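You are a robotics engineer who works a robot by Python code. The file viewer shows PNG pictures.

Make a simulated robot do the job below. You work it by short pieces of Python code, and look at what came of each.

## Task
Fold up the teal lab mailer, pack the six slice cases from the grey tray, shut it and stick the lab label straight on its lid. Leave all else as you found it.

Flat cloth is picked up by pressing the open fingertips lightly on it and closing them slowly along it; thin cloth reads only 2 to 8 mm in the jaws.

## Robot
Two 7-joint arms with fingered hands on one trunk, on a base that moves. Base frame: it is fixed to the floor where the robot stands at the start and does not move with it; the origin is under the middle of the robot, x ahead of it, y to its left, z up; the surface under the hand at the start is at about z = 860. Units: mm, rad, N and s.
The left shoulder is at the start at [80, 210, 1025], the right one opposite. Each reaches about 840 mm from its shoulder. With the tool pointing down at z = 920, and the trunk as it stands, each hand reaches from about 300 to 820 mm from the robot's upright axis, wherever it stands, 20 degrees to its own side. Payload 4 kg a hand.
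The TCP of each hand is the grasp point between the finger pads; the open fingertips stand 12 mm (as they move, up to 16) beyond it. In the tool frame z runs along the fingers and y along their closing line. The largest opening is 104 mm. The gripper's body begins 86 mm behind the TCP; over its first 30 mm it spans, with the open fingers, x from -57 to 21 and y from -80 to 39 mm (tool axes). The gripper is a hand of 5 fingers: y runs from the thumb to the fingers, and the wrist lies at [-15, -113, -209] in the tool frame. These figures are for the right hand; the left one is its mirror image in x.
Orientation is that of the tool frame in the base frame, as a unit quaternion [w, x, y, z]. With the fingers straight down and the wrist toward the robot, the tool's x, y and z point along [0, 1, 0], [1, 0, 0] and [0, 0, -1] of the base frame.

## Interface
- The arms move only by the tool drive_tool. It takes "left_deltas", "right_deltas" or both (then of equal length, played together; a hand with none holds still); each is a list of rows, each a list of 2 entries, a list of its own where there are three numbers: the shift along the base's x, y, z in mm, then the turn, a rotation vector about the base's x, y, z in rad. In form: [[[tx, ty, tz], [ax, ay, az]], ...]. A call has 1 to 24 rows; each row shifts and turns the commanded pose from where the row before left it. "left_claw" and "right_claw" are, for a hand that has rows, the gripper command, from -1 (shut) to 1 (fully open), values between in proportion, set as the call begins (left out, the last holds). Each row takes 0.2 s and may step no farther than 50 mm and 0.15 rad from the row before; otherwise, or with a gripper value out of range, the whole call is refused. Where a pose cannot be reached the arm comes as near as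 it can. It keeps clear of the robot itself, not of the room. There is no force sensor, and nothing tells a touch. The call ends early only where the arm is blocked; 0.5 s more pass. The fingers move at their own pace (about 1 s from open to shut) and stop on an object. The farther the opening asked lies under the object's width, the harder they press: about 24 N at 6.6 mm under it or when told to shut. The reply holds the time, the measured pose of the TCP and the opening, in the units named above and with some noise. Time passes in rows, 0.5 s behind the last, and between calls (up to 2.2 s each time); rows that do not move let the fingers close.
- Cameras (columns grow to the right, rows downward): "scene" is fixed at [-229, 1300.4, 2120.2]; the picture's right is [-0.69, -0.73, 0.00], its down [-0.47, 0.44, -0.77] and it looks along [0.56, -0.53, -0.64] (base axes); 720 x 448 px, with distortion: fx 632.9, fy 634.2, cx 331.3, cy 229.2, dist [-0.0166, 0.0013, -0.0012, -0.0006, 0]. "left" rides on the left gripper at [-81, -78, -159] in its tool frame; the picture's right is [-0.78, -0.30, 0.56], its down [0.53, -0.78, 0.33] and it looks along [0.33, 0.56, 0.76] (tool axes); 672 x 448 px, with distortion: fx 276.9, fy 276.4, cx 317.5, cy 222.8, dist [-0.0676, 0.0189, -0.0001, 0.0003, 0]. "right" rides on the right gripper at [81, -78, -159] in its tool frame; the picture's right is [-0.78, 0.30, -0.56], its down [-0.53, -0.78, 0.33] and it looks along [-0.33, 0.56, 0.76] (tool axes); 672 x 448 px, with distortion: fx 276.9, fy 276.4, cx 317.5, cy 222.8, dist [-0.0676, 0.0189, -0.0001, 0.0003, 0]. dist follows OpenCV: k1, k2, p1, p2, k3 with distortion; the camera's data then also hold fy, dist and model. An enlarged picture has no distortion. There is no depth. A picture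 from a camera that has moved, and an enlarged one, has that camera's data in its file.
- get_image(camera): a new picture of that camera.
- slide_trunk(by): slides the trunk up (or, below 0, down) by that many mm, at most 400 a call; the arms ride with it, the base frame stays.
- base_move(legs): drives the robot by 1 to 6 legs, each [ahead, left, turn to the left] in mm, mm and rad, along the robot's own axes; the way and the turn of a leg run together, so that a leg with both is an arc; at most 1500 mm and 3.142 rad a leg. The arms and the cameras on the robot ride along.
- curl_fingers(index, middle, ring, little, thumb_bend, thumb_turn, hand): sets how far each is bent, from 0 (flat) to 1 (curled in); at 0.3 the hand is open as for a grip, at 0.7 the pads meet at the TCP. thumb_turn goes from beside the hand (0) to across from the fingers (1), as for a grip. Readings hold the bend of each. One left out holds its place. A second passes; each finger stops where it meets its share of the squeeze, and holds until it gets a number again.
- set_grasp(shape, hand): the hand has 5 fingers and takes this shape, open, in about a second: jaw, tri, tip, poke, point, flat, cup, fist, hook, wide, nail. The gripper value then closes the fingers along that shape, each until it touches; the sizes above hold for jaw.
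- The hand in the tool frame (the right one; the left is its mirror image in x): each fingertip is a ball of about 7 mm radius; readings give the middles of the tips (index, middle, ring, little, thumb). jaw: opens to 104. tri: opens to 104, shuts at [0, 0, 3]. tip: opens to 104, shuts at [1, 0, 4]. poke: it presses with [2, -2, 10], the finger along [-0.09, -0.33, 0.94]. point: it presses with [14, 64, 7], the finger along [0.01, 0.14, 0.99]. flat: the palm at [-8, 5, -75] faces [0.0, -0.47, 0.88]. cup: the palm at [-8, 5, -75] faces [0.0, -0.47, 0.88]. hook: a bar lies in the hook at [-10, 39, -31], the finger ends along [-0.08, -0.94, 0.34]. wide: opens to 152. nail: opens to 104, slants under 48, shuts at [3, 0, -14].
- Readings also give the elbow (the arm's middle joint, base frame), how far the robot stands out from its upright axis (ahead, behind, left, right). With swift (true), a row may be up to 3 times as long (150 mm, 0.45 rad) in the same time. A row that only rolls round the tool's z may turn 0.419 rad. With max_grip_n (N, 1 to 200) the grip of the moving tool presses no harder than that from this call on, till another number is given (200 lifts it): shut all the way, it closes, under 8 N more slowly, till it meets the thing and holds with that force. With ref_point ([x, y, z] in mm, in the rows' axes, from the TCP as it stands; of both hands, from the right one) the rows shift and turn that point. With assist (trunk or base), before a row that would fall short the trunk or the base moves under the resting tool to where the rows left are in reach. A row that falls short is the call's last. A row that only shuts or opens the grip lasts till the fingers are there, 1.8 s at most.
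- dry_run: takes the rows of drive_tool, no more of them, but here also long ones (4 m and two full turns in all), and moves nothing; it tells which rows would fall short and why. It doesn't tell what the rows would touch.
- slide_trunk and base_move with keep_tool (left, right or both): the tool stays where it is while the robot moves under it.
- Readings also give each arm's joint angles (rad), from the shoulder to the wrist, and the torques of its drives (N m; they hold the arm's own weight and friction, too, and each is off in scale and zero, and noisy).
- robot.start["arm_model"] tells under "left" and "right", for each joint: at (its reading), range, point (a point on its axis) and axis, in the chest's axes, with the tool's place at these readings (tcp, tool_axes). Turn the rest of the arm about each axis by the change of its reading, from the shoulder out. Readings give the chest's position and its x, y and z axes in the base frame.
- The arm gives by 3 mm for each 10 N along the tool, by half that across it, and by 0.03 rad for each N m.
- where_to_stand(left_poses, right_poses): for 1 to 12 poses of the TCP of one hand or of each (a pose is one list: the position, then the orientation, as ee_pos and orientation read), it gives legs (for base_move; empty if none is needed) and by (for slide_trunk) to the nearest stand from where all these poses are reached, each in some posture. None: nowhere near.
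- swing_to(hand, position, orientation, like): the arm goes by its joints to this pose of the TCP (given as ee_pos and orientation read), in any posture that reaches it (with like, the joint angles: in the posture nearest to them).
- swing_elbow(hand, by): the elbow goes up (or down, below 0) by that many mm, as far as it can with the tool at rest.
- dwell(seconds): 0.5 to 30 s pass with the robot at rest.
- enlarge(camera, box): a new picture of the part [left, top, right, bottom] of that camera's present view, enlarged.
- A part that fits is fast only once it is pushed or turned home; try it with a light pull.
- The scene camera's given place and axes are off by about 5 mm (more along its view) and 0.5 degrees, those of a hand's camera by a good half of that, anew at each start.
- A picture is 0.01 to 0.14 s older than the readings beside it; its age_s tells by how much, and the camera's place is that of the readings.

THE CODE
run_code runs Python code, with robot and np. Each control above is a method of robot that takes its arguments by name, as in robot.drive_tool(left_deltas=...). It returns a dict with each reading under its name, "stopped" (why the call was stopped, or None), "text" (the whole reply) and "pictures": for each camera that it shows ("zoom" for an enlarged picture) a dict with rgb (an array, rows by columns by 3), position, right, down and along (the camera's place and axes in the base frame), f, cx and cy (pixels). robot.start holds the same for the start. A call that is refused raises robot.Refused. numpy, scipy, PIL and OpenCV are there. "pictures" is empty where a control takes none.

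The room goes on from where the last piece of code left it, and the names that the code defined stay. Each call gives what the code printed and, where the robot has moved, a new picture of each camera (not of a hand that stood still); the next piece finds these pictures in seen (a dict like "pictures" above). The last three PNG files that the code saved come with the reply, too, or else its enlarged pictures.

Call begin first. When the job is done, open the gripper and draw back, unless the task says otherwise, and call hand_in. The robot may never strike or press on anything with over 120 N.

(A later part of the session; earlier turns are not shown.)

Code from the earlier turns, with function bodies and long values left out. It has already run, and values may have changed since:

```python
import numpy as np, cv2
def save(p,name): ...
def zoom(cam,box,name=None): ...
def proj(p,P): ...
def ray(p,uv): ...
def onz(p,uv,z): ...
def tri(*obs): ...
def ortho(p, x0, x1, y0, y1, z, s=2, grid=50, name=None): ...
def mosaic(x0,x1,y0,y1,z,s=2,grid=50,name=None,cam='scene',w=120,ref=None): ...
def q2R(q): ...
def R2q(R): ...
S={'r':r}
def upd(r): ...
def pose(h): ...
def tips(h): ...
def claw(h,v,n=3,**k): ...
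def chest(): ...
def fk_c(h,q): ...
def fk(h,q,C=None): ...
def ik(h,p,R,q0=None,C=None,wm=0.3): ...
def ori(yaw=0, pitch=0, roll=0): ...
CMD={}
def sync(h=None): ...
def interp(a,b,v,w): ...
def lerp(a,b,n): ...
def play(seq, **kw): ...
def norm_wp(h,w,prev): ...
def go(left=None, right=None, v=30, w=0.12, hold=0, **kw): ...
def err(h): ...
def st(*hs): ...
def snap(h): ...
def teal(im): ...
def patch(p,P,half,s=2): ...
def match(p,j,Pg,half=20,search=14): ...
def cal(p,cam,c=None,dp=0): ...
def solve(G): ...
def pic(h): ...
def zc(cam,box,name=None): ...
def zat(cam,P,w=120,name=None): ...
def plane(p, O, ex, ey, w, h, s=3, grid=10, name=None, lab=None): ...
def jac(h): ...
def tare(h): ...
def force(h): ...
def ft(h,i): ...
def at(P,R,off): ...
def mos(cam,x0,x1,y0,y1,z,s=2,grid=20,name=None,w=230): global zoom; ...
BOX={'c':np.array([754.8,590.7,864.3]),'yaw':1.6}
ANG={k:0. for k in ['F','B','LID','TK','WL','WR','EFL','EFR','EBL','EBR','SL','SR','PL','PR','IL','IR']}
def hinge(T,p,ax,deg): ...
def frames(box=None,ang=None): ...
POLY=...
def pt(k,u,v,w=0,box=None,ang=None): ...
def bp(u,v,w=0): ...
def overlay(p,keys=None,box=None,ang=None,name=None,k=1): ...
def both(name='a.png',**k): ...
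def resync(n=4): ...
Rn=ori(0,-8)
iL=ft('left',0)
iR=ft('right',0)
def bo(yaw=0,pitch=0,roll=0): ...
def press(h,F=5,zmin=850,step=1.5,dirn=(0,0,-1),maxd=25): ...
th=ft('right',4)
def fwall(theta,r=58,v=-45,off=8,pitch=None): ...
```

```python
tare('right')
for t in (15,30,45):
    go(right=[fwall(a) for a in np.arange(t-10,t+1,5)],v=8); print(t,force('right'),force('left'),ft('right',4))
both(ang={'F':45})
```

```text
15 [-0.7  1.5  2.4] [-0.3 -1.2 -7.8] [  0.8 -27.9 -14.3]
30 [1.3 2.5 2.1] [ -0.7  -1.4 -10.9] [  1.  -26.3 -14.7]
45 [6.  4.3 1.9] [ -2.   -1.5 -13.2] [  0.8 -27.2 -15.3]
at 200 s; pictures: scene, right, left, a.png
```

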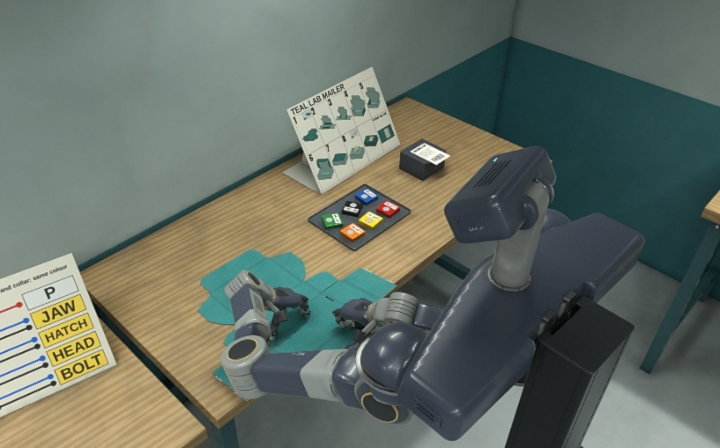

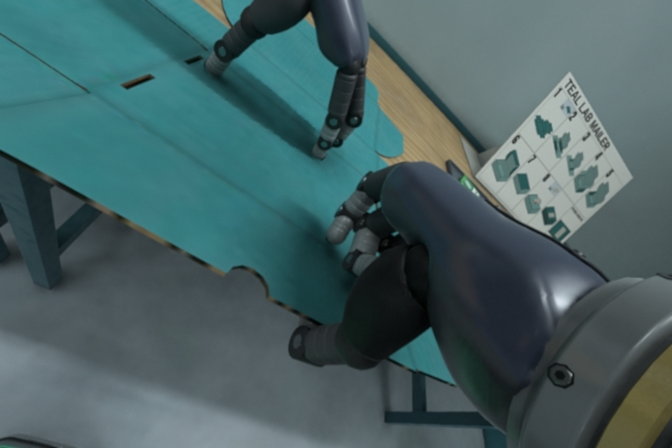

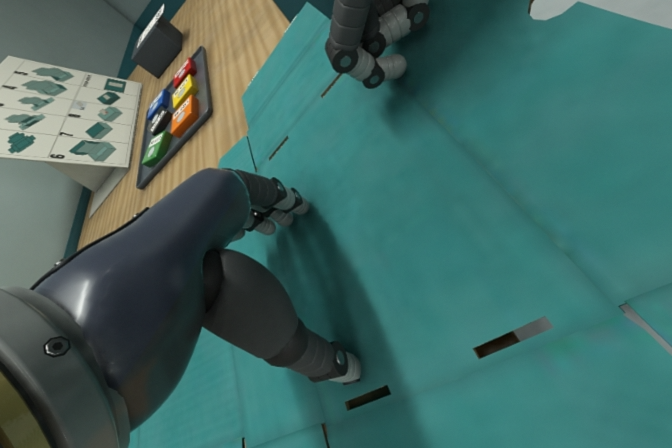

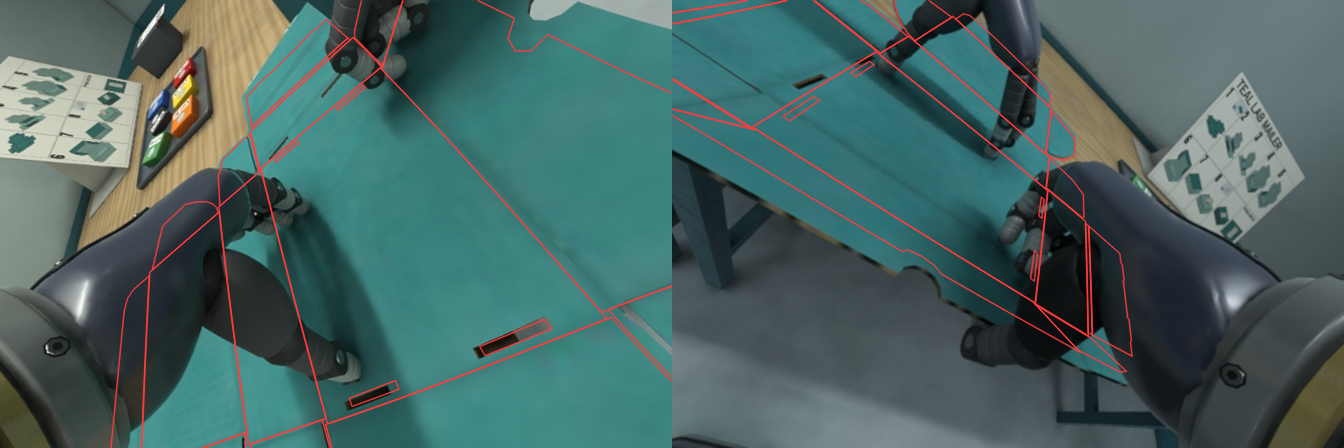

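```python
go(right=[fwall(a) for a in np.arange(40,-1,-10)]+[fwall(0,off=14)],v=10); print(force('right'),force('left'))
both()
```

```text
[-1.6 -0.4  0.4] [-0.4  0.9 -5.1]
at 204 s; pictures: scene, right, left, a.png
```

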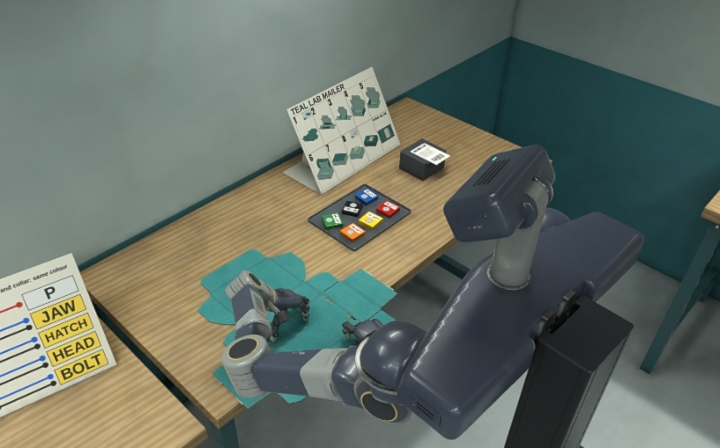

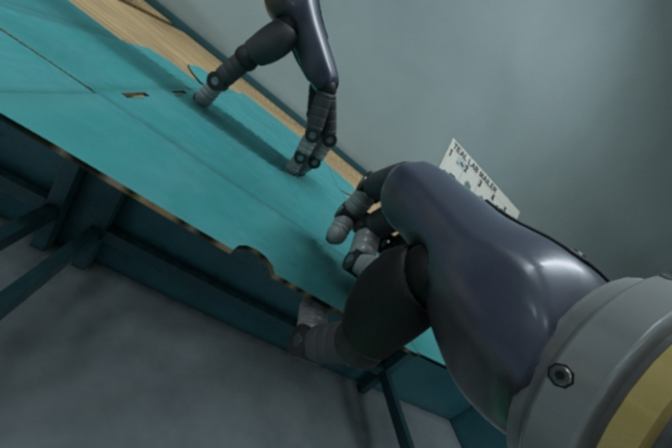

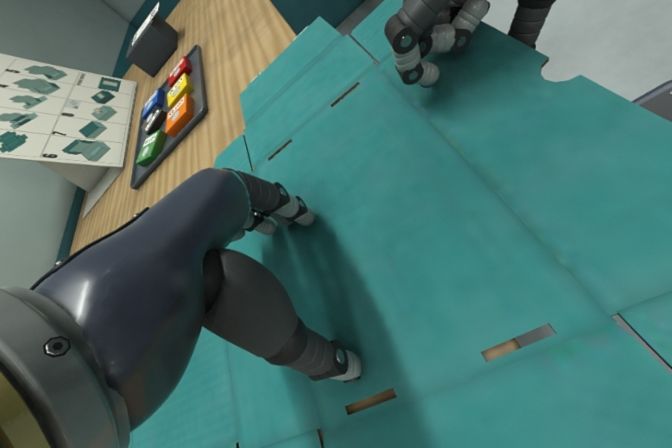

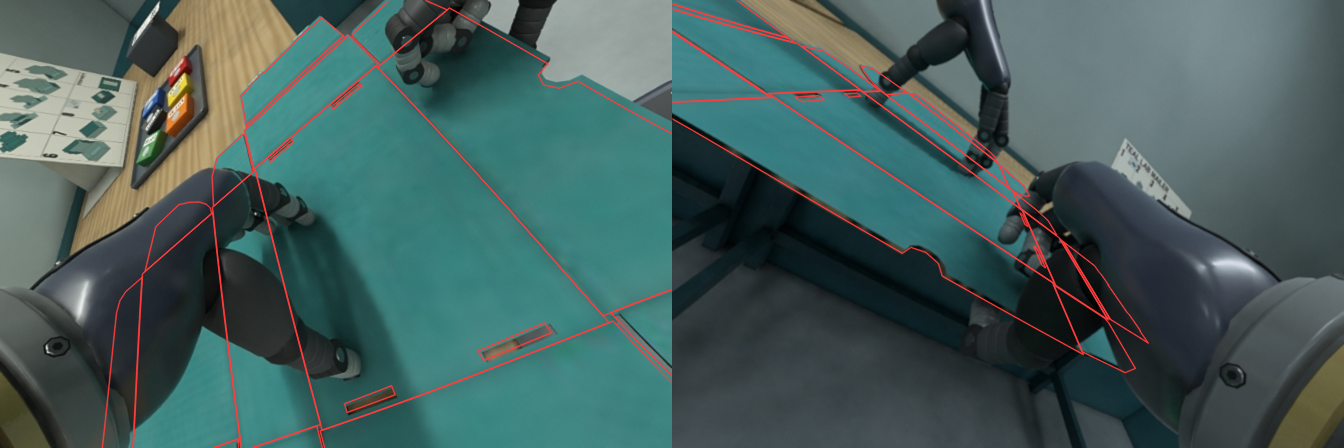

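```python
go(left=[CMD['left'][0]+[0,0,20]],right=[fwall(0,off=14,v=-75)],v=15)
upd(robot.set_grasp(shape='jaw',hand='left'))
go(left=[bp(-20,35,28),bp(-20,35,14)],v=20)
press('left',11,step=2)
tare('right')
for t in (30,60,90):
    go(right=[fwall(a,v=-75) for a in np.arange(t-25,t+1,5)],v=8); print(t,err('right')[0],force('left'),ft('right',4))
both(ang={'F':90})
```

```text
left press 12 cmd [591.  621.3 865.3] F [  2.   -1.5 -13.9] tips z [871.6 870.1 874.9 893.3 869. ]
30 [ 0.5 -2.6 -0.6] [  0.   -0.6 -13.1] [  1.7 -26.8 -14.6]
60 [-1.1 -0.2  0.8] [ -3.1   2.7 -12.4] [  2.  -26.6 -16.3]
90 [ 0.5 -1.1  1.3] [ -2.6   4.  -12.1] [  1.7 -27.3 -14.7]
at 218 s; pictures: scene, right, left, a.png
```

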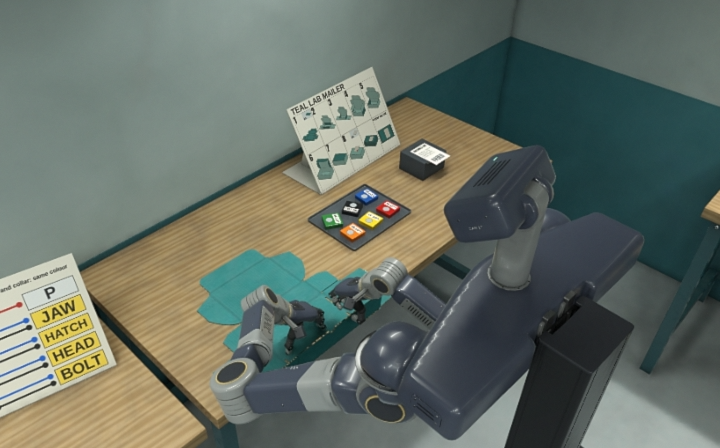

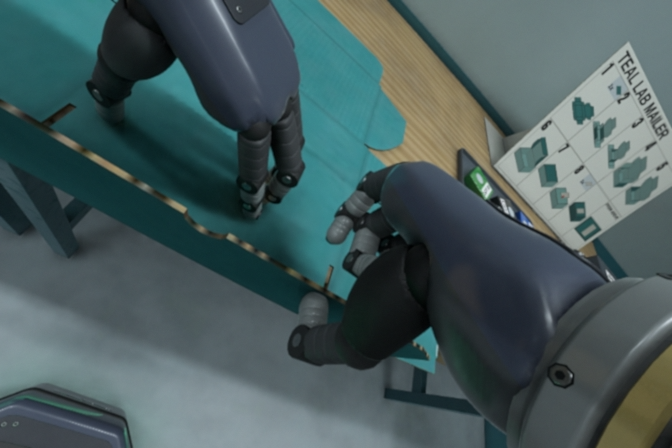

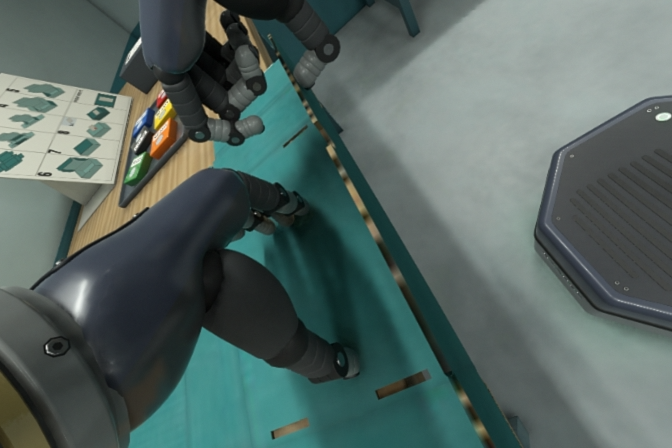

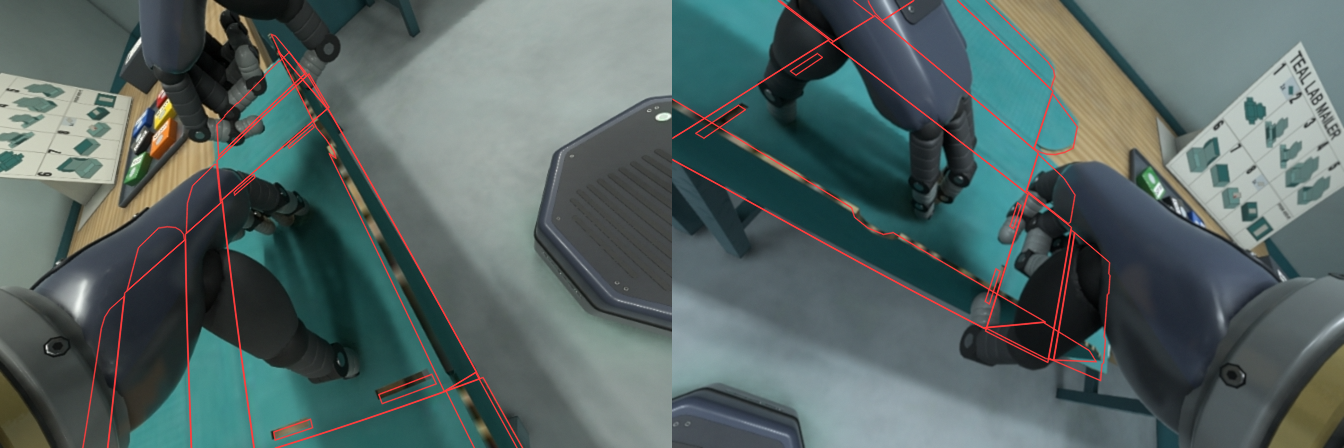

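```python
go(right=[fwall(a,v=-75) for a in np.arange(85,19,-5)],v=10); upd(robot.dwell(seconds=1))
def multi(p,key,angs,name=None,k=1,keys=None):
    q=dict(p)
    for a in angs: q['rgb']=overlay(q,keys=keys or [key],ang={key:a})
    if name: save(q['rgb'],name)
    return q['rgb']
save(np.hstack([multi(pic(h),'F',[30,45,60]) for h in ('left','right')]),'a.png')
```

```text
at 225 s; pictures: scene, right, a.png
```

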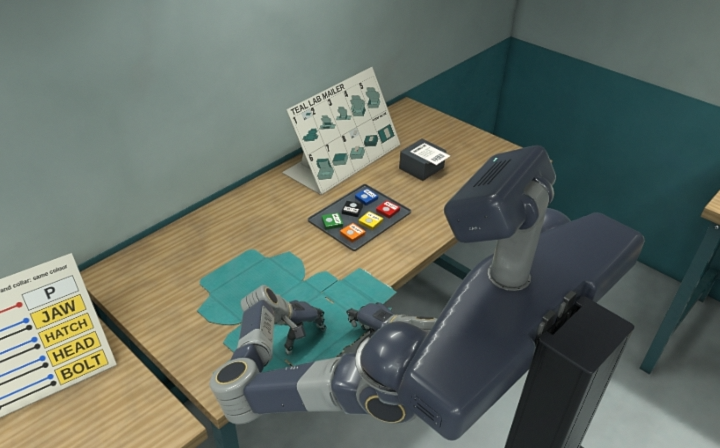

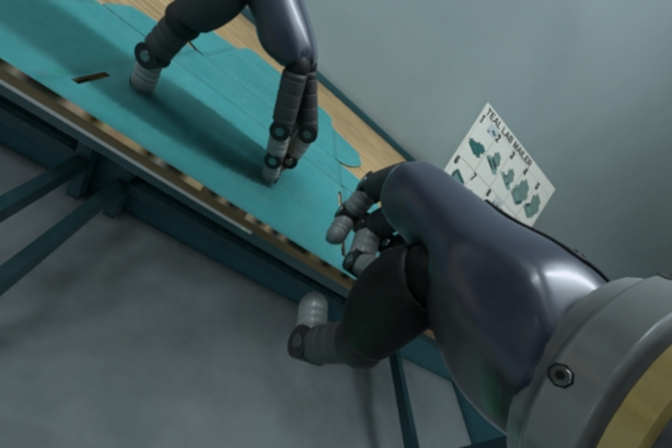

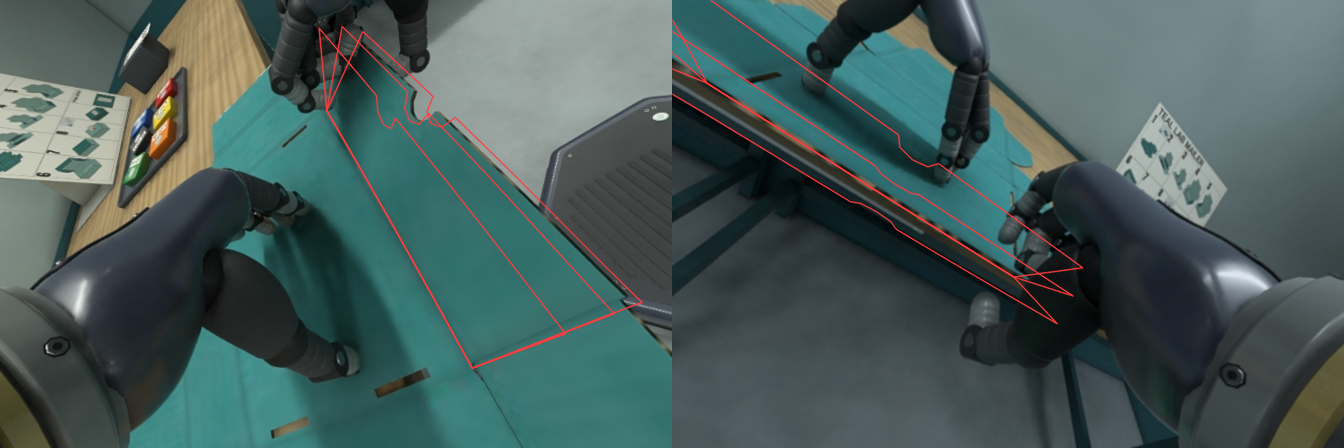

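```python
go(left=[CMD['left'][0]+[0,0,25]],v=15)
upd(robot.set_grasp(shape='jaw',hand='left'))
go(left=[bp(35,35,28),bp(35,35,13)],v=20)
press('left',11,step=2)
go(right=[fwall(a,v=-75) for a in np.arange(25,101,7.5)],v=10); tare('right')
for t in (110,120,130):
    go(right=[fwall(a,v=-75) for a in (t-5,t)],v=8); print(t,err('right')[0],force('right'),force('left'),ft('right',4))
a=np.hstack([multi(pic(h),'F',[130]) for h in ('left','right')])
go(right=[fwall(a_,v=-75,pitch=0) for a_ in np.arange(125,49,-7.5)],v=10); print(force('right')); upd(robot.dwell(seconds=1))
b=np.hstack([multi(pic(h),'F',[60,75,90]) for h in ('left','right')]); save(np.vstack([a,b]),'a.png')
```

```text
left press 10 cmd [646.  622.1 866.3] F [  0.   -2.  -13.5] tips z [870.9 870.5 874.  892.4 868.2]
110 [-0.3 -1.9  0.8] [0.2 0.1 0.4] [ -2.9   1.3 -11.6] [  2.7 -25.6 -15. ]
120 [-0.2 -1.5  0.4] [ 0.5 -0.8 -1.9] [ -3.7   2.  -11.7] [  2.7 -25.6 -15. ]
130 [-0.8 -0.3  1.5] [ 0.4 -2.  -1.4] [ -3.6   2.6 -12.3] [  2.6 -26.  -14.5]
[-3.7 -2.5 -2.5]
at 242 s; pictures: scene, right, left, a.png
```

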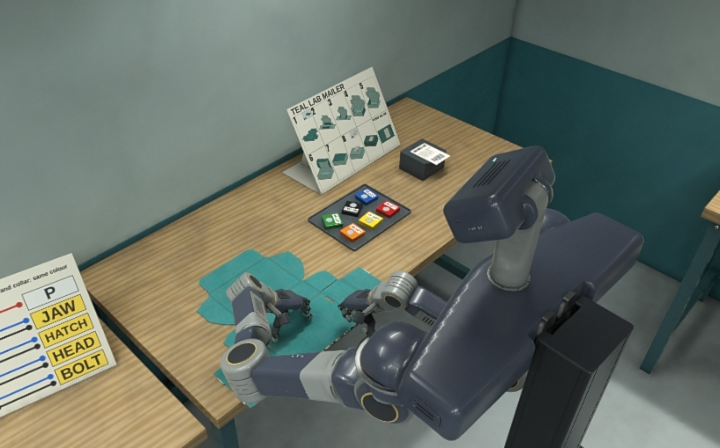

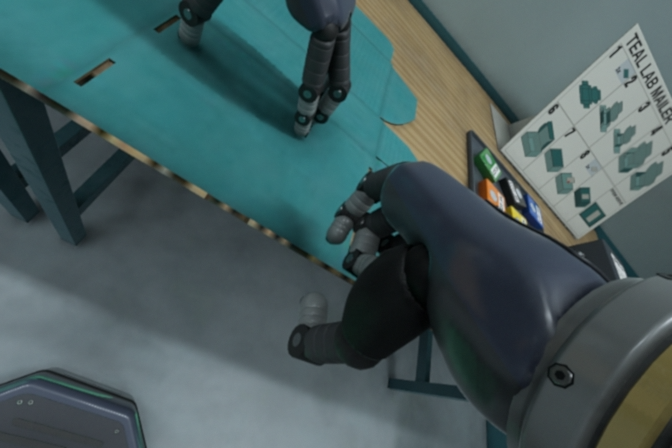

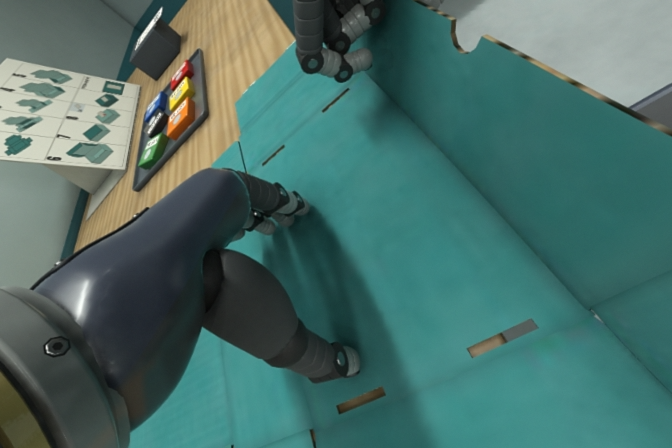

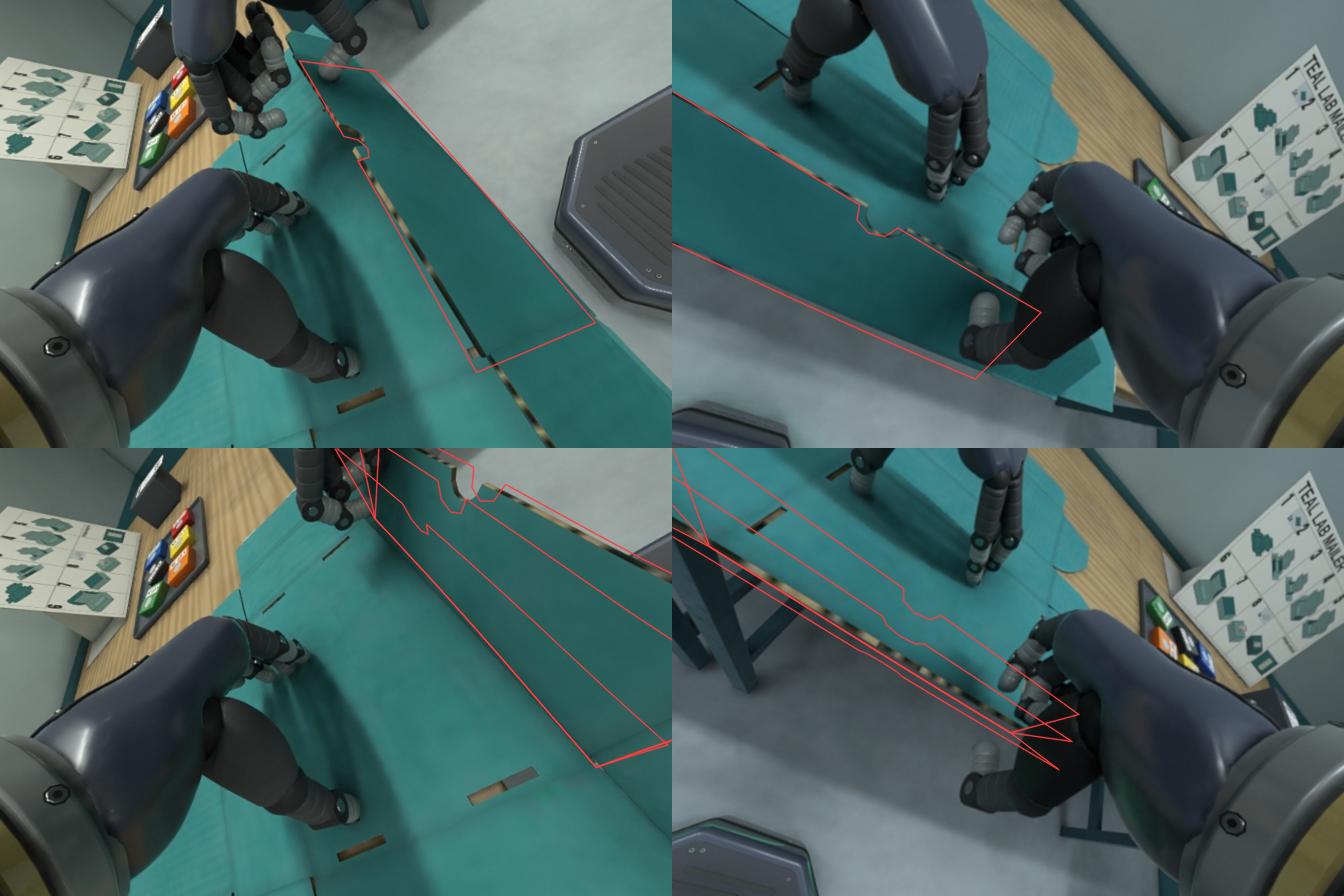

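```python
ANG['F']=63
p0,R0=CMD['right']
go(right=[p0+np.array([0.45,0,0.89])*0+[-8,0,0], p0+[-30,0,45],p0+[-30,0,90]],v=15)
go(left=[CMD['left'][0]+[0,0,110]],v=20)
go(left=[([760,720,1000],ori(-90,35))],right=[([660,540,1086],ori(0))])
upd(robot.set_grasp(shape='flat',hand='right')); upd(robot.dwell(seconds=1.5)); print(S['r']['right_fingertips'],S['r']['right_bend'])
P0=pose('right')[0]
a=plane(zat('left',P0+[0,0,45],330),P0+[0,0,60],[1,0,0],[0,0,1],260,160,s=2.5)
upd(robot.set_grasp(shape='point',hand='right')); upd(robot.dwell(seconds=1.5)); print(S['r']['right_fingertips'],S['r']['right_bend'])
b=plane(zat('left',P0+[0,0,45],330),P0+[0,0,60],[1,0,0],[0,0,1],260,160,s=2.5)
save(np.hstack([a,b]),'a.png'); print(P0)
```

```text
[[12.2, 95.5, -24.0], [-9.5, 107.0, -19.9], [-32.8, 96.8, -24.0], [-55.0, 76.2, -35.7], [41.8, 57.0, -46.4]] [0.0, 0.0, 0.0, 0.0, 0.7, 0.0]
[[13.3, 63.3, -1.0], [-9.5, -7.0, -58.4], [-24.0, -10.1, -62.3], [-36.5, -11.1, -67.3], [17.0, 31.1, -27.0]] [0.29, 1.0, 1.0, 1.0, 0.98, 0.87]
[ 613.   531.3 1055.8]
at 255 s; pictures: scene, right, left, a.png
```

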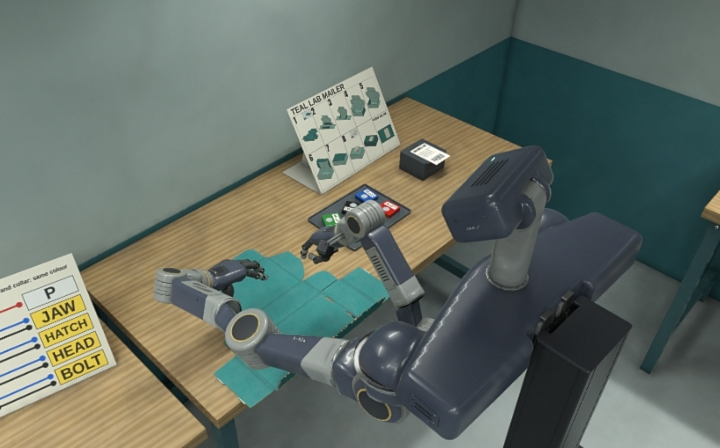

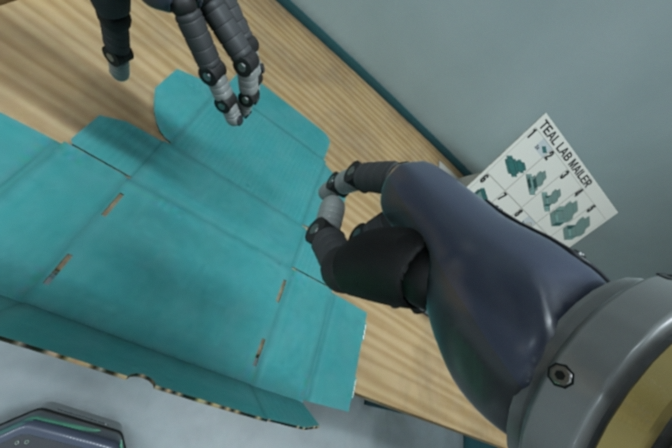

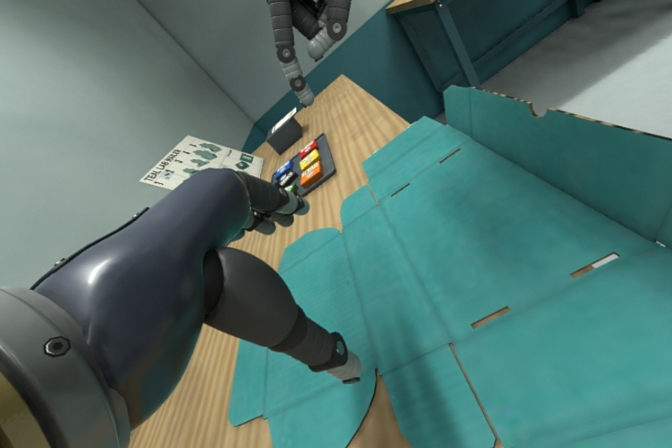

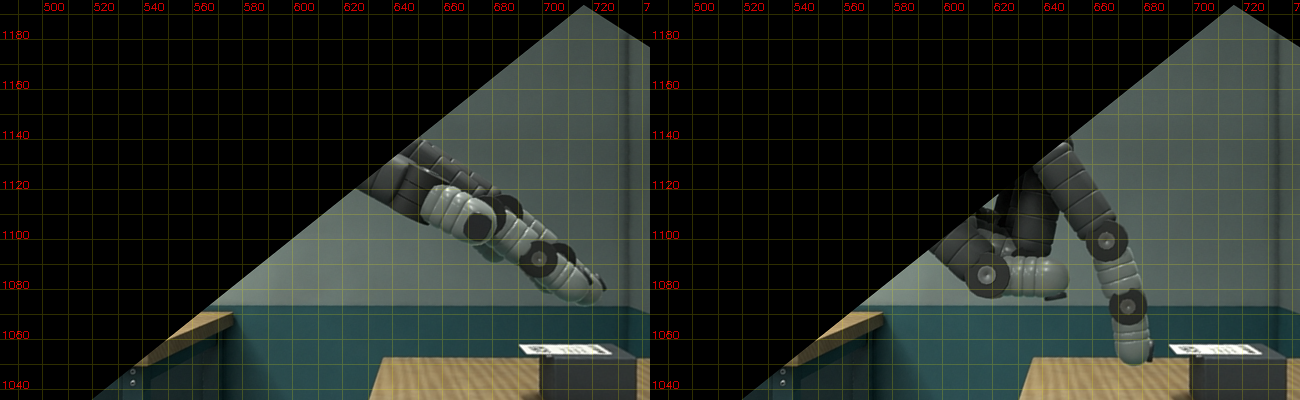

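```python
st(); print(S['r']['text'])
d=CMD['right'][0]-pose('right')[0]
print(robot.dry_run(right_deltas=[[list(map(float,d)),[0,0,0]]])['text'])
d=CMD['left'][0]-pose('left')[0]
print(robot.dry_run(left_deltas=[[list(map(float,d)),[0,0,0]]])['text'])
```

```text
left pos [727.  690.4 990.6] err [-33.  -29.6  -9.4] [11.1  0.1  0.3] w 100.3 q [ 0.2  1.3 -1.2  0.1  2.3 -1.6 -1.8]
right pos [ 613.   531.3 1055.8] err [-47.   -8.7 -30.2] [ 0.2 -0.1  0.3] w 95.9 q [-0.9  0.8  0.6  1.7 -0.6 -1.7 -0. ]
clock: 255.3
left_ee_pos: [727.0, 690.4, 990.6]
left_orientation: [0.207, 0.978, 0.003, 0.0]
left_gripper_width: 100.3
left_shape: jaw
left_bend: [0.3, 0.3, 0.3, 0.3, 0.18, 0.98]
left_fingertips: [[-5.6, 57.9, 2.7], [11.5, 59.3, 4.0], [28.1, 59.3, -0.3], [43.0, 56.6, -18.7], [0.3, -60.0, 1.3]]
left_joint angles: [0.175, 1.339, -1.243, 0.054, 2.281, -1.564, -1.817]
left_joint torques: [-0.04, 18.13, 1.5, 1.99, 1.09, -0.28, 0.08]
left_elbow: [440.9, 863.0, 1195.3]
right_ee_pos: [613.0, 531.3, 1055.8]
right_orientation: [-0.001, 0.705, 0.709, 0.002]
right_gripper_width: 95.9
right_shape: point
right_bend: [0.29, 1.0, 1.0, 1.0, 0.98, 0.87]
right_fingertips: [[13.3, 63.3, -1.0], [-9.5, -7.0, -58.4], [-24.0, -10.1, -62.3], [-36.5, -11.1, -67.3], [17.0, 31.1, -27.0]]
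right_joint angles: [-0.853, 0.803, 0.623, 1.707, -0.567, -1.66, -0.033]
right_joint torques: [-0.28, 10.24, -2.6, 3.56, 0.08, 0.78, -0.04]
right_elbow: [286.1, 533.5, 1050.3]
trunk travel left (down, up): [-647.0, 193.0]
robot x, y, heading: [75.7, 585.9, 0.001]
stands out: [710.0, 270.0, 349.0, 300.0]
chest position: [82.4, 584.0, 1271.9]
chest axes: [[1.0, -0.0018, -0.0033], [0.0018, 1.0, -0.0008], [0.0033, 0.0008, 1.0]]
every row is in reach
right fingertips at the last pose, as now bent (base frame): [[721.0, 553.0, 1086.0], [651.0, 528.0, 1143.0], [648.0, 514.0, 1147.0], [648.0, 501.0, 1152.0], [689.0, 556.0, 1113.0]]
left hand would fall short: row 1 (row 1: joint 4 at its end (1 is at the shoulder); short by 43.0 mm and 0.0 rad; no clear posture reaches the last pose from here; it does with the base 100.0 mm ahead and 0.0 to the left; it does with the tool turned by [0.367, -0.332, 0.157] rad about the base axes; with assist the robot looks for a place from which the rows are in reach)
left fingertips at the last pose, as now bent (base frame): [[751.0, 664.0, 1023.0], [768.0, 663.0, 1022.0], [785.0, 665.0, 1026.0], [800.0, 674.0, 1043.0], [757.0, 773.0, 977.0]]
at 255 s; pictures: scene
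```

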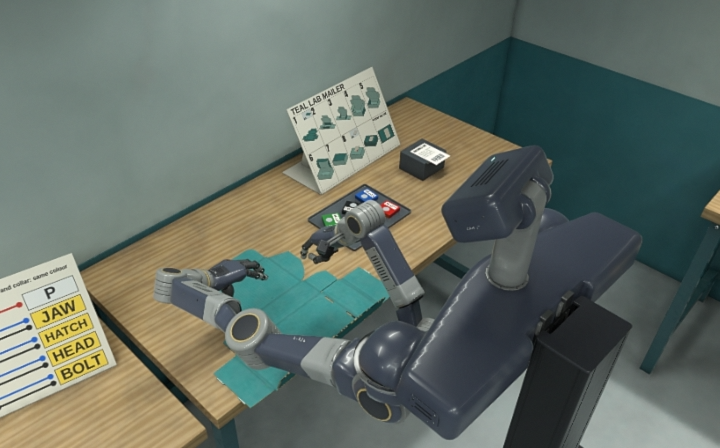

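```python
def play(seq,check=True,**kw):
    n=max(len(s) for s in seq.values())
    seq={h:list(s)+[s[-1]]*(n-len(s)) for h,s in seq.items()}
    for i in range(0,n,24):
        args={}
        for h,s in seq.items():
            cur=CMD[h]; rows=[]
            for p,R in s[i:i+24]:
                rows.append([[float(x) for x in p-cur[0]],[float(x) for x in (R*cur[1].inv()).as_rotvec()]]); cur=(p,R)
            args[h+'_deltas']=rows
        if check:
            t=robot.dry_run(**args)['text']
            if 'fall short' in t:
                print(t); raise RuntimeError('dry run short')
        r=upd(robot.drive_tool(**args,**kw))
        for h,s in seq.items(): CMD[h]=s[min(i+23,n-1)]
        bad=[h for h in seq if np.linalg.norm(err(h)[0])>14 or np.linalg.norm(err(h)[1])>6]
        if r.get('stopped') or bad or 'short' in r['text']:
            print([ (h,err(h)) for h in seq]); print([l for l in r['text'].split('\n') if not l.startswith(('left_','right_','chest','trunk','robot x','stands','clock'))])
            for h in seq: sync(h)
            raise RuntimeError('stopped')
    return r
def elbows(): print('elbows',S['r']['left_elbow'],S['r']['right_elbow'])
sync()
go(left=[([700,720,1000],ori(-90,30))],right=[([600,480,1050],ori(0))])
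upd(robot.base_move(legs=[[80,0,0]])); print(S['r']['robot x, y, heading']); resync(2)
go(left=[([760,730,980],ori(-90,45))],right=[([660,500,1000],ori(0))])
upd(robot.set_grasp(shape='flat',hand='right')); upd(robot.dwell(seconds=1))
upd(robot.curl_fingers(hand='right',thumb_bend=1,thumb_turn=0.6)); print(S['r']['right_fingertips'],S['r']['right_bend'])
P0=pose('right')[0]
a=plane(pic('left'),P0+[-30,0,110],[1,0,0],[0,0,1],340,260,s=2,grid=20)
save(a,'a.png'); print(P0); elbows()
```

```text
[158.9, 582.4, -0.002]
[[12.6, 96.0, -24.0], [-10.8, 106.0, -18.7], [-33.2, 97.9, -24.3], [-55.2, 75.4, -36.0], [41.8, 42.3, -48.0]] [0.01, 0.0, 0.0, 0.0, 1.0, 0.04]
[659.7 501.2 999.1]
elbows [492.9, 900.8, 1148.5] [318.0, 500.2, 1012.3]
at 265 s; pictures: scene, right, left, a.png
```

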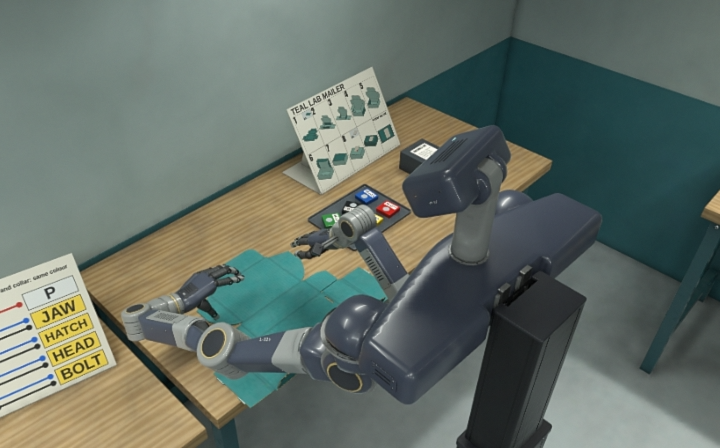

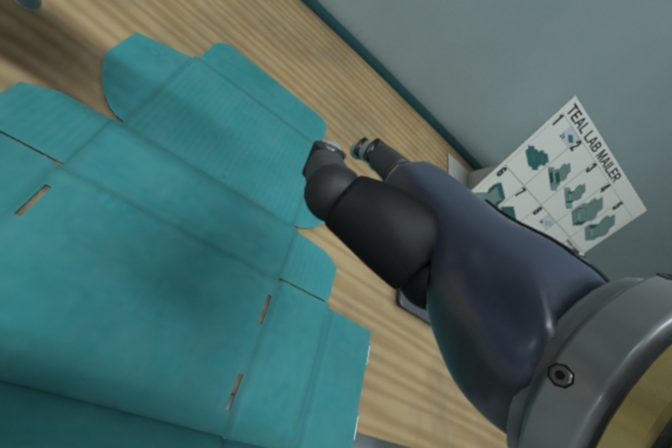

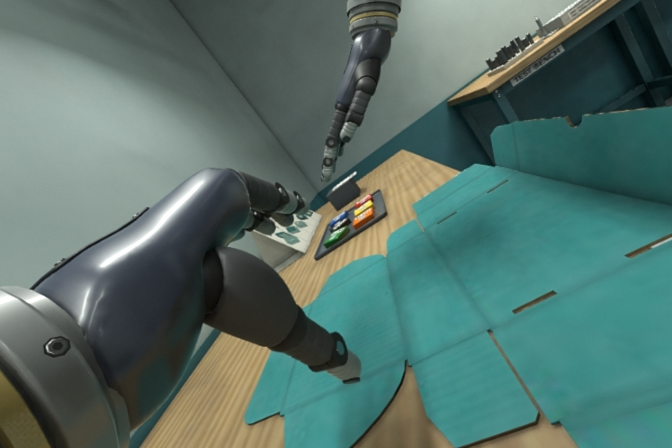

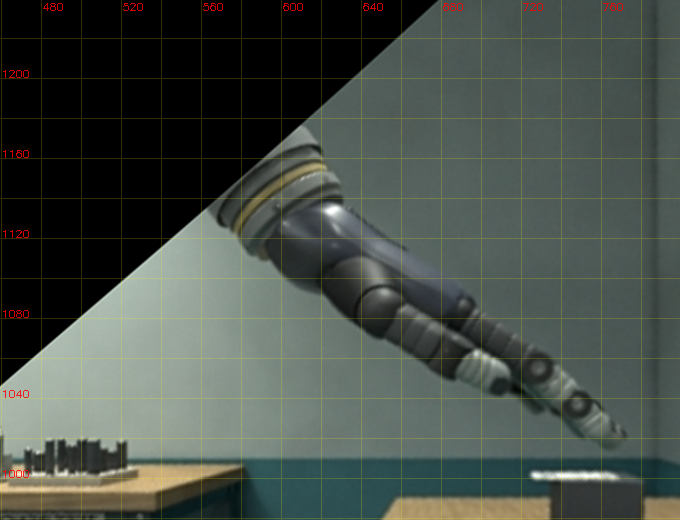

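```python
MCP=np.array([[8,26,-84],[-10,27,-85],[-27,24,-83],[-42,18,-81]],float); L1=[49,54,50,38]; L2=[42,46,43,34]
def spheres(h,tipsT=None):
    T=np.array(tipsT if tipsT is not None else S['r'][h+'_fingertips'],float).copy(); m=np.array([-1,1,1]) if h=='left' else np.ones(3); T=T*m
    out=[]
    def seg(a,b,r0,r1,n,tag):
        for t in np.linspace(0,1,n): out.append((a+(b-a)*t,r0+(r1-r0)*t,tag))
    for i,nm in enumerate(['idx','mid','ring','lit']):
        d=T[i]-MCP[i]; D=np.linalg.norm(d); e=d/D; l1=L1[i]; l2=L2[i] if D>62 else L2[i]-6
        n=np.array([0,e[2],-e[1]]); n/=np.linalg.norm(n)
        if D>=l1+l2: P=MCP[i]+e*D*l1/(l1+l2)
        else:
            a=(l1*l1-l2*l2+D*D)/(2*D); P=MCP[i]+e*a+n*np.sqrt(max(0,l1*l1-a*a))
        e2=(T[i]-P); e2/=np.linalg.norm(e2); n2=np.array([0,e2[2],-e2[1]])
        Dp=P+(T[i]-P)*0.58+n2*(0 if D>=l1+l2-2 else 3 if D>75 else 11)
        seg(MCP[i],P,10,8,5,nm+'1'); seg(P,Dp,8,7.5,3,nm+'2'); seg(Dp,(Dp+T[i])/2,7.5,7,2,nm+'3'); out.append((T[i],7,nm+'T'))
        seg(MCP[i],np.array([-15+(MCP[i][0]+15)*0.6,-50,-135]),12,20,6,'palm')
    t=T[4]; C=np.array([8,-35,-112.])
    if t[0]<30:
        if t[2]>-6: M=C+(t-C)*0.48; I=C+(t-C)*0.8
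        elif t[2]>-22: I=t+[0,-25,-8]; M=np.array([4,(I[1]-35)/2-2,-60])
        else: I=t+[0,-26,2 if t[2]<-33 else -3]; M=np.array([8,min(-22,I[1]-15),-58])
    else: M=C+(t-C)*0.48; I=C+(t-C)*0.8
    seg(C,M,19,13,4,'th1'); seg(M,I,10,8.5,4,'th2'); seg(I,(I+t)/2,8.5,7.5,2,'th3'); out.append((t,7.5,'thT'))
    seg(np.array([-15,-68,-150.]),np.array([-15,-113,-209.]),37,52,3,'wrist'); out.append((np.array([85,-85,-169.]),26,'cam')); seg(np.array([70,-90,-175.]),np.array([10,-95,-185.]),12,12,4,'cam')
    return np.array([o[0]*m for o in out]),np.array([o[1] for o in out]),[o[2] for o in out]
def pdist(P,poly):
    A=np.array(poly,float); B=np.roll(A,-1,0); q=P[:,None,:2]; d=B-A
    t=np.clip(((q-A)*d).sum(-1)/(d*d).sum(-1),0,1); D=np.linalg.norm(q-(A+t[...,None]*d),axis=-1).min(1)
    cond=((A[:,1]>q[...,1])!=(B[:,1]>q[...,1]))&(q[...,0]<d[:,0]*(q[...,1]-A[:,1])/(d[:,1]+1e-12)+A[:,0])
    D[cond.sum(1)%2==1]=0
    return np.hypot(D,P[:,2])
def world_sph(h,ps,tipsT=None):
    C,r,tag=spheres(h,tipsT); return ps[0]+ps[1].apply(C),r,tag
def clear(h,ps,ang=None,tipsT=None,lim=6,box=None,other=None):
    W,r,tag=world_sph(h,ps,tipsT); F=frames(box,ang); res={}
    def add(k,d):
        for i in np.argsort(d)[:40]:
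            if d[i]<lim and (k,tag[i]) not in res: res[(k,tag[i])]=d[i]
    for k in POLY:
        Pl=(np.c_[W,np.ones(len(W))]@np.linalg.inv(F[k]).T)[:,:3]; add(k,pdist(Pl,POLY[k][0])-r-0.75)
    add('table',np.where(W[:,0]+r>592-0.033*W[:,1],W[:,2]-r-862,99))
    if other is not None:
        W2,r2,_=other; add('hand',(np.linalg.norm(W[:,None]-W2[None],axis=-1)-r[:,None]-r2[None]).min(1))
    return ' '.join('%s/%s:%.0f'%(k[0],k[1],v) for k,v in sorted(res.items(),key=lambda x:x[1])[:7])
def reach(h,ps,C=None):
    q,e,m=ik(h,ps[0],ps[1],C=C); return '%.0f/%.2f'%(e,m)
upd(robot.curl_fingers(hand='right',thumb_bend=0.5,thumb_turn=1)); upd(robot.curl_fingers(hand='right',thumb_bend=1,thumb_turn=1)); print(S['r']['right_fingertips'],S['r']['right_bend'])
PADT=np.array(S['r']['right_fingertips']); ip=PADT[0]
gl=(pt('F',-77-52,-70,0),bo(0,20))
print('grip',reach('left',gl),clear('left',gl))
for yaw in (70,80,90):
    e=at(bp(205,-150,12),bo(yaw,3),ip); print(yaw,reach('right',e),clear('right',e,ang={'B':15}))
for x0,y0,zs in [(160,582,1275),(260,582,1275),(260,560,1200)]:
    C=(np.array([x0,y0,zs]),np.eye(3)); print(x0,y0,zs)
    for th_,yaw,pit in [(15,95,3),(25,105,12),(40,110,20),(60,105,20),(90,100,15),(120,90,10),(140,90,10)]:
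        a={'B':th_,'LID':0.2*th_}; e=at(pt('LID',185,-70,-8,ang=a),bo(yaw,pit),ip); print('  ',th_,reach('right',e,C),clear('right',e,ang=a) if x0==160 else '')
```

```text
[[12.6, 96.0, -24.0], [-10.8, 106.0, -18.7], [-33.2, 97.9, -24.3], [-55.2, 75.4, -36.0], [31.5, 37.0, -39.3]] [0.01, 0.0, 0.0, 0.0, 1.0, 0.3]
grip 0/0.70 
70 1/0.07 WR/idx2:0 table/midT:2 WR/idx3:2 WR/mid2:3 WR/mid1:6
80 22/0.00 WR/idx2:-0 table/midT:2 WR/idx3:2 WR/mid2:3 WR/mid1:4
90 45/0.00 WR/idx2:-2 WR/mid2:1 WR/mid1:1 table/midT:2 WR/idx3:3 WR/idx1:6
160 582 1275
   15 32/0.00 WR/lit1:-8 WR/lit2:-8 LID/mid2:-8 LID/idx2:-7 LID/idx3:-7 LID/ring1:-6 LID/ring2:-6
   25 59/0.00 WR/palm:-12 WR/ring1:-10 WR/th3:-8 WR/th2:-8 LID/idx2:-8 WR/mid1:-8 LID/mid1:-7
   40 67/0.00 WR/palm:-1 LID/idxT:0 LID/idx2:0 LID/idx3:0 WR/idx1:1 LID/idx1:1 WR/idx2:1
   60 32/0.00 WR/thT:-1 LID/idxT:0 LID/idx3:2 WR/th3:2 LID/idx2:3 WR/th2:4
   90 0/0.44 WR/thT:-8 WR/th3:-3 LID/idxT:0 WR/th2:1 LID/idx3:3 LID/idx2:6
   120 0/0.51 WR/thT:-7 WR/th3:-1 LID/idxT:0 WR/th2:4 LID/idx3:4
   140 0/0.39 LID/idxT:0 WR/thT:1 LID/midT:2 LID/idx3:5
260 582 1275
   15 0/0.62 
   25 1/0.07 
   40 8/0.00 
   60 0/0.40 
   90 0/0.40 
   120 0/0.61 
   140 0/0.25 
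260 560 1200
   15 0/0.59 
   25 0/0.40 
   40 0/0.27 
   60 0/0.41 
   90 0/0.53 
   120 0/0.70 
   140 0/0.58
at 268 s; pictures: scene
```

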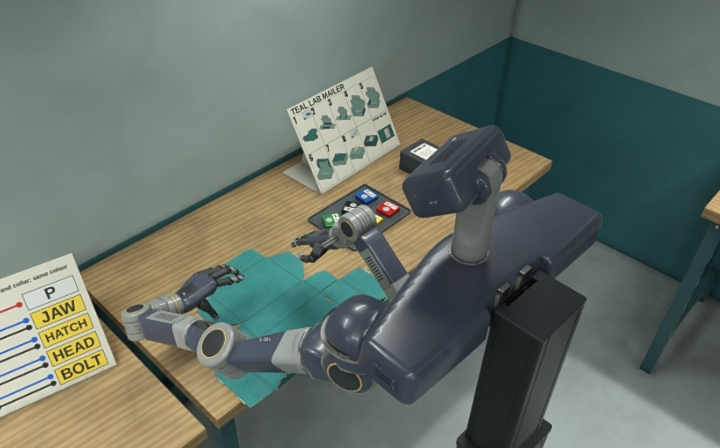

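```python
upd(robot.set_grasp(shape='poke',hand='right')); upd(robot.dwell(seconds=0.5)); print(S['r']['right_fingertips'])
upd(robot.curl_fingers(hand='right',index=0,middle=0,ring=0,little=0)); upd(robot.dwell(seconds=1)); upd(robot.curl_fingers(hand='right',index=0,middle=0,ring=0,little=0))
PADT=np.array(S['r']['right_fingertips']); ip=PADT[0]; print(PADT)
upd(robot.slide_trunk(by=-40,keep_tool='both'))
go(right=[([680,400,1000],ori(40)),at(bp(190,-195,50),bo(65,3),ip)],left=[([680,720,1020],ori(-50,20))])
go(left=[(pt('F',-77-130,-70,0)+[20,0,20],bo(0,20))],left_claw=-0.1)
st(); elbows(); both()
```

```text
[[1.6, 1.0, 2.7], [-9.3, -4.0, -47.2], [-25.4, -6.9, -55.0], [-36.5, -9.2, -61.7], [5.4, -2.5, -40.5]]
[[ 11.5  86.6 -15.5]
 [-10.9  74.5  -5.4]
 [-29.5  65.2 -10. ]
 [-47.5  47.1 -24.5]
 [  5.4  -2.5 -40.5]]
left pos [ 493.9  512.8 1001. ] err [-2.6 -1.9  1.9] [0.2 0.2 0.5] w 46.2 q [-0.3  0.5 -1.3  2.  -0.6 -2.   1.3]
right pos [781.  309.1 892.1] err [ 1.4 -2.3 -1.2] [ 0.3  0.2 -0.1] w 85.8 q [ 0.2  1.   0.6  0.6  0.2 -1.6 -1.7]
elbows [376.2, 776.3, 1007.9] [481.3, 345.1, 1106.4]
at 280 s; pictures: scene, right, left, a.png
```

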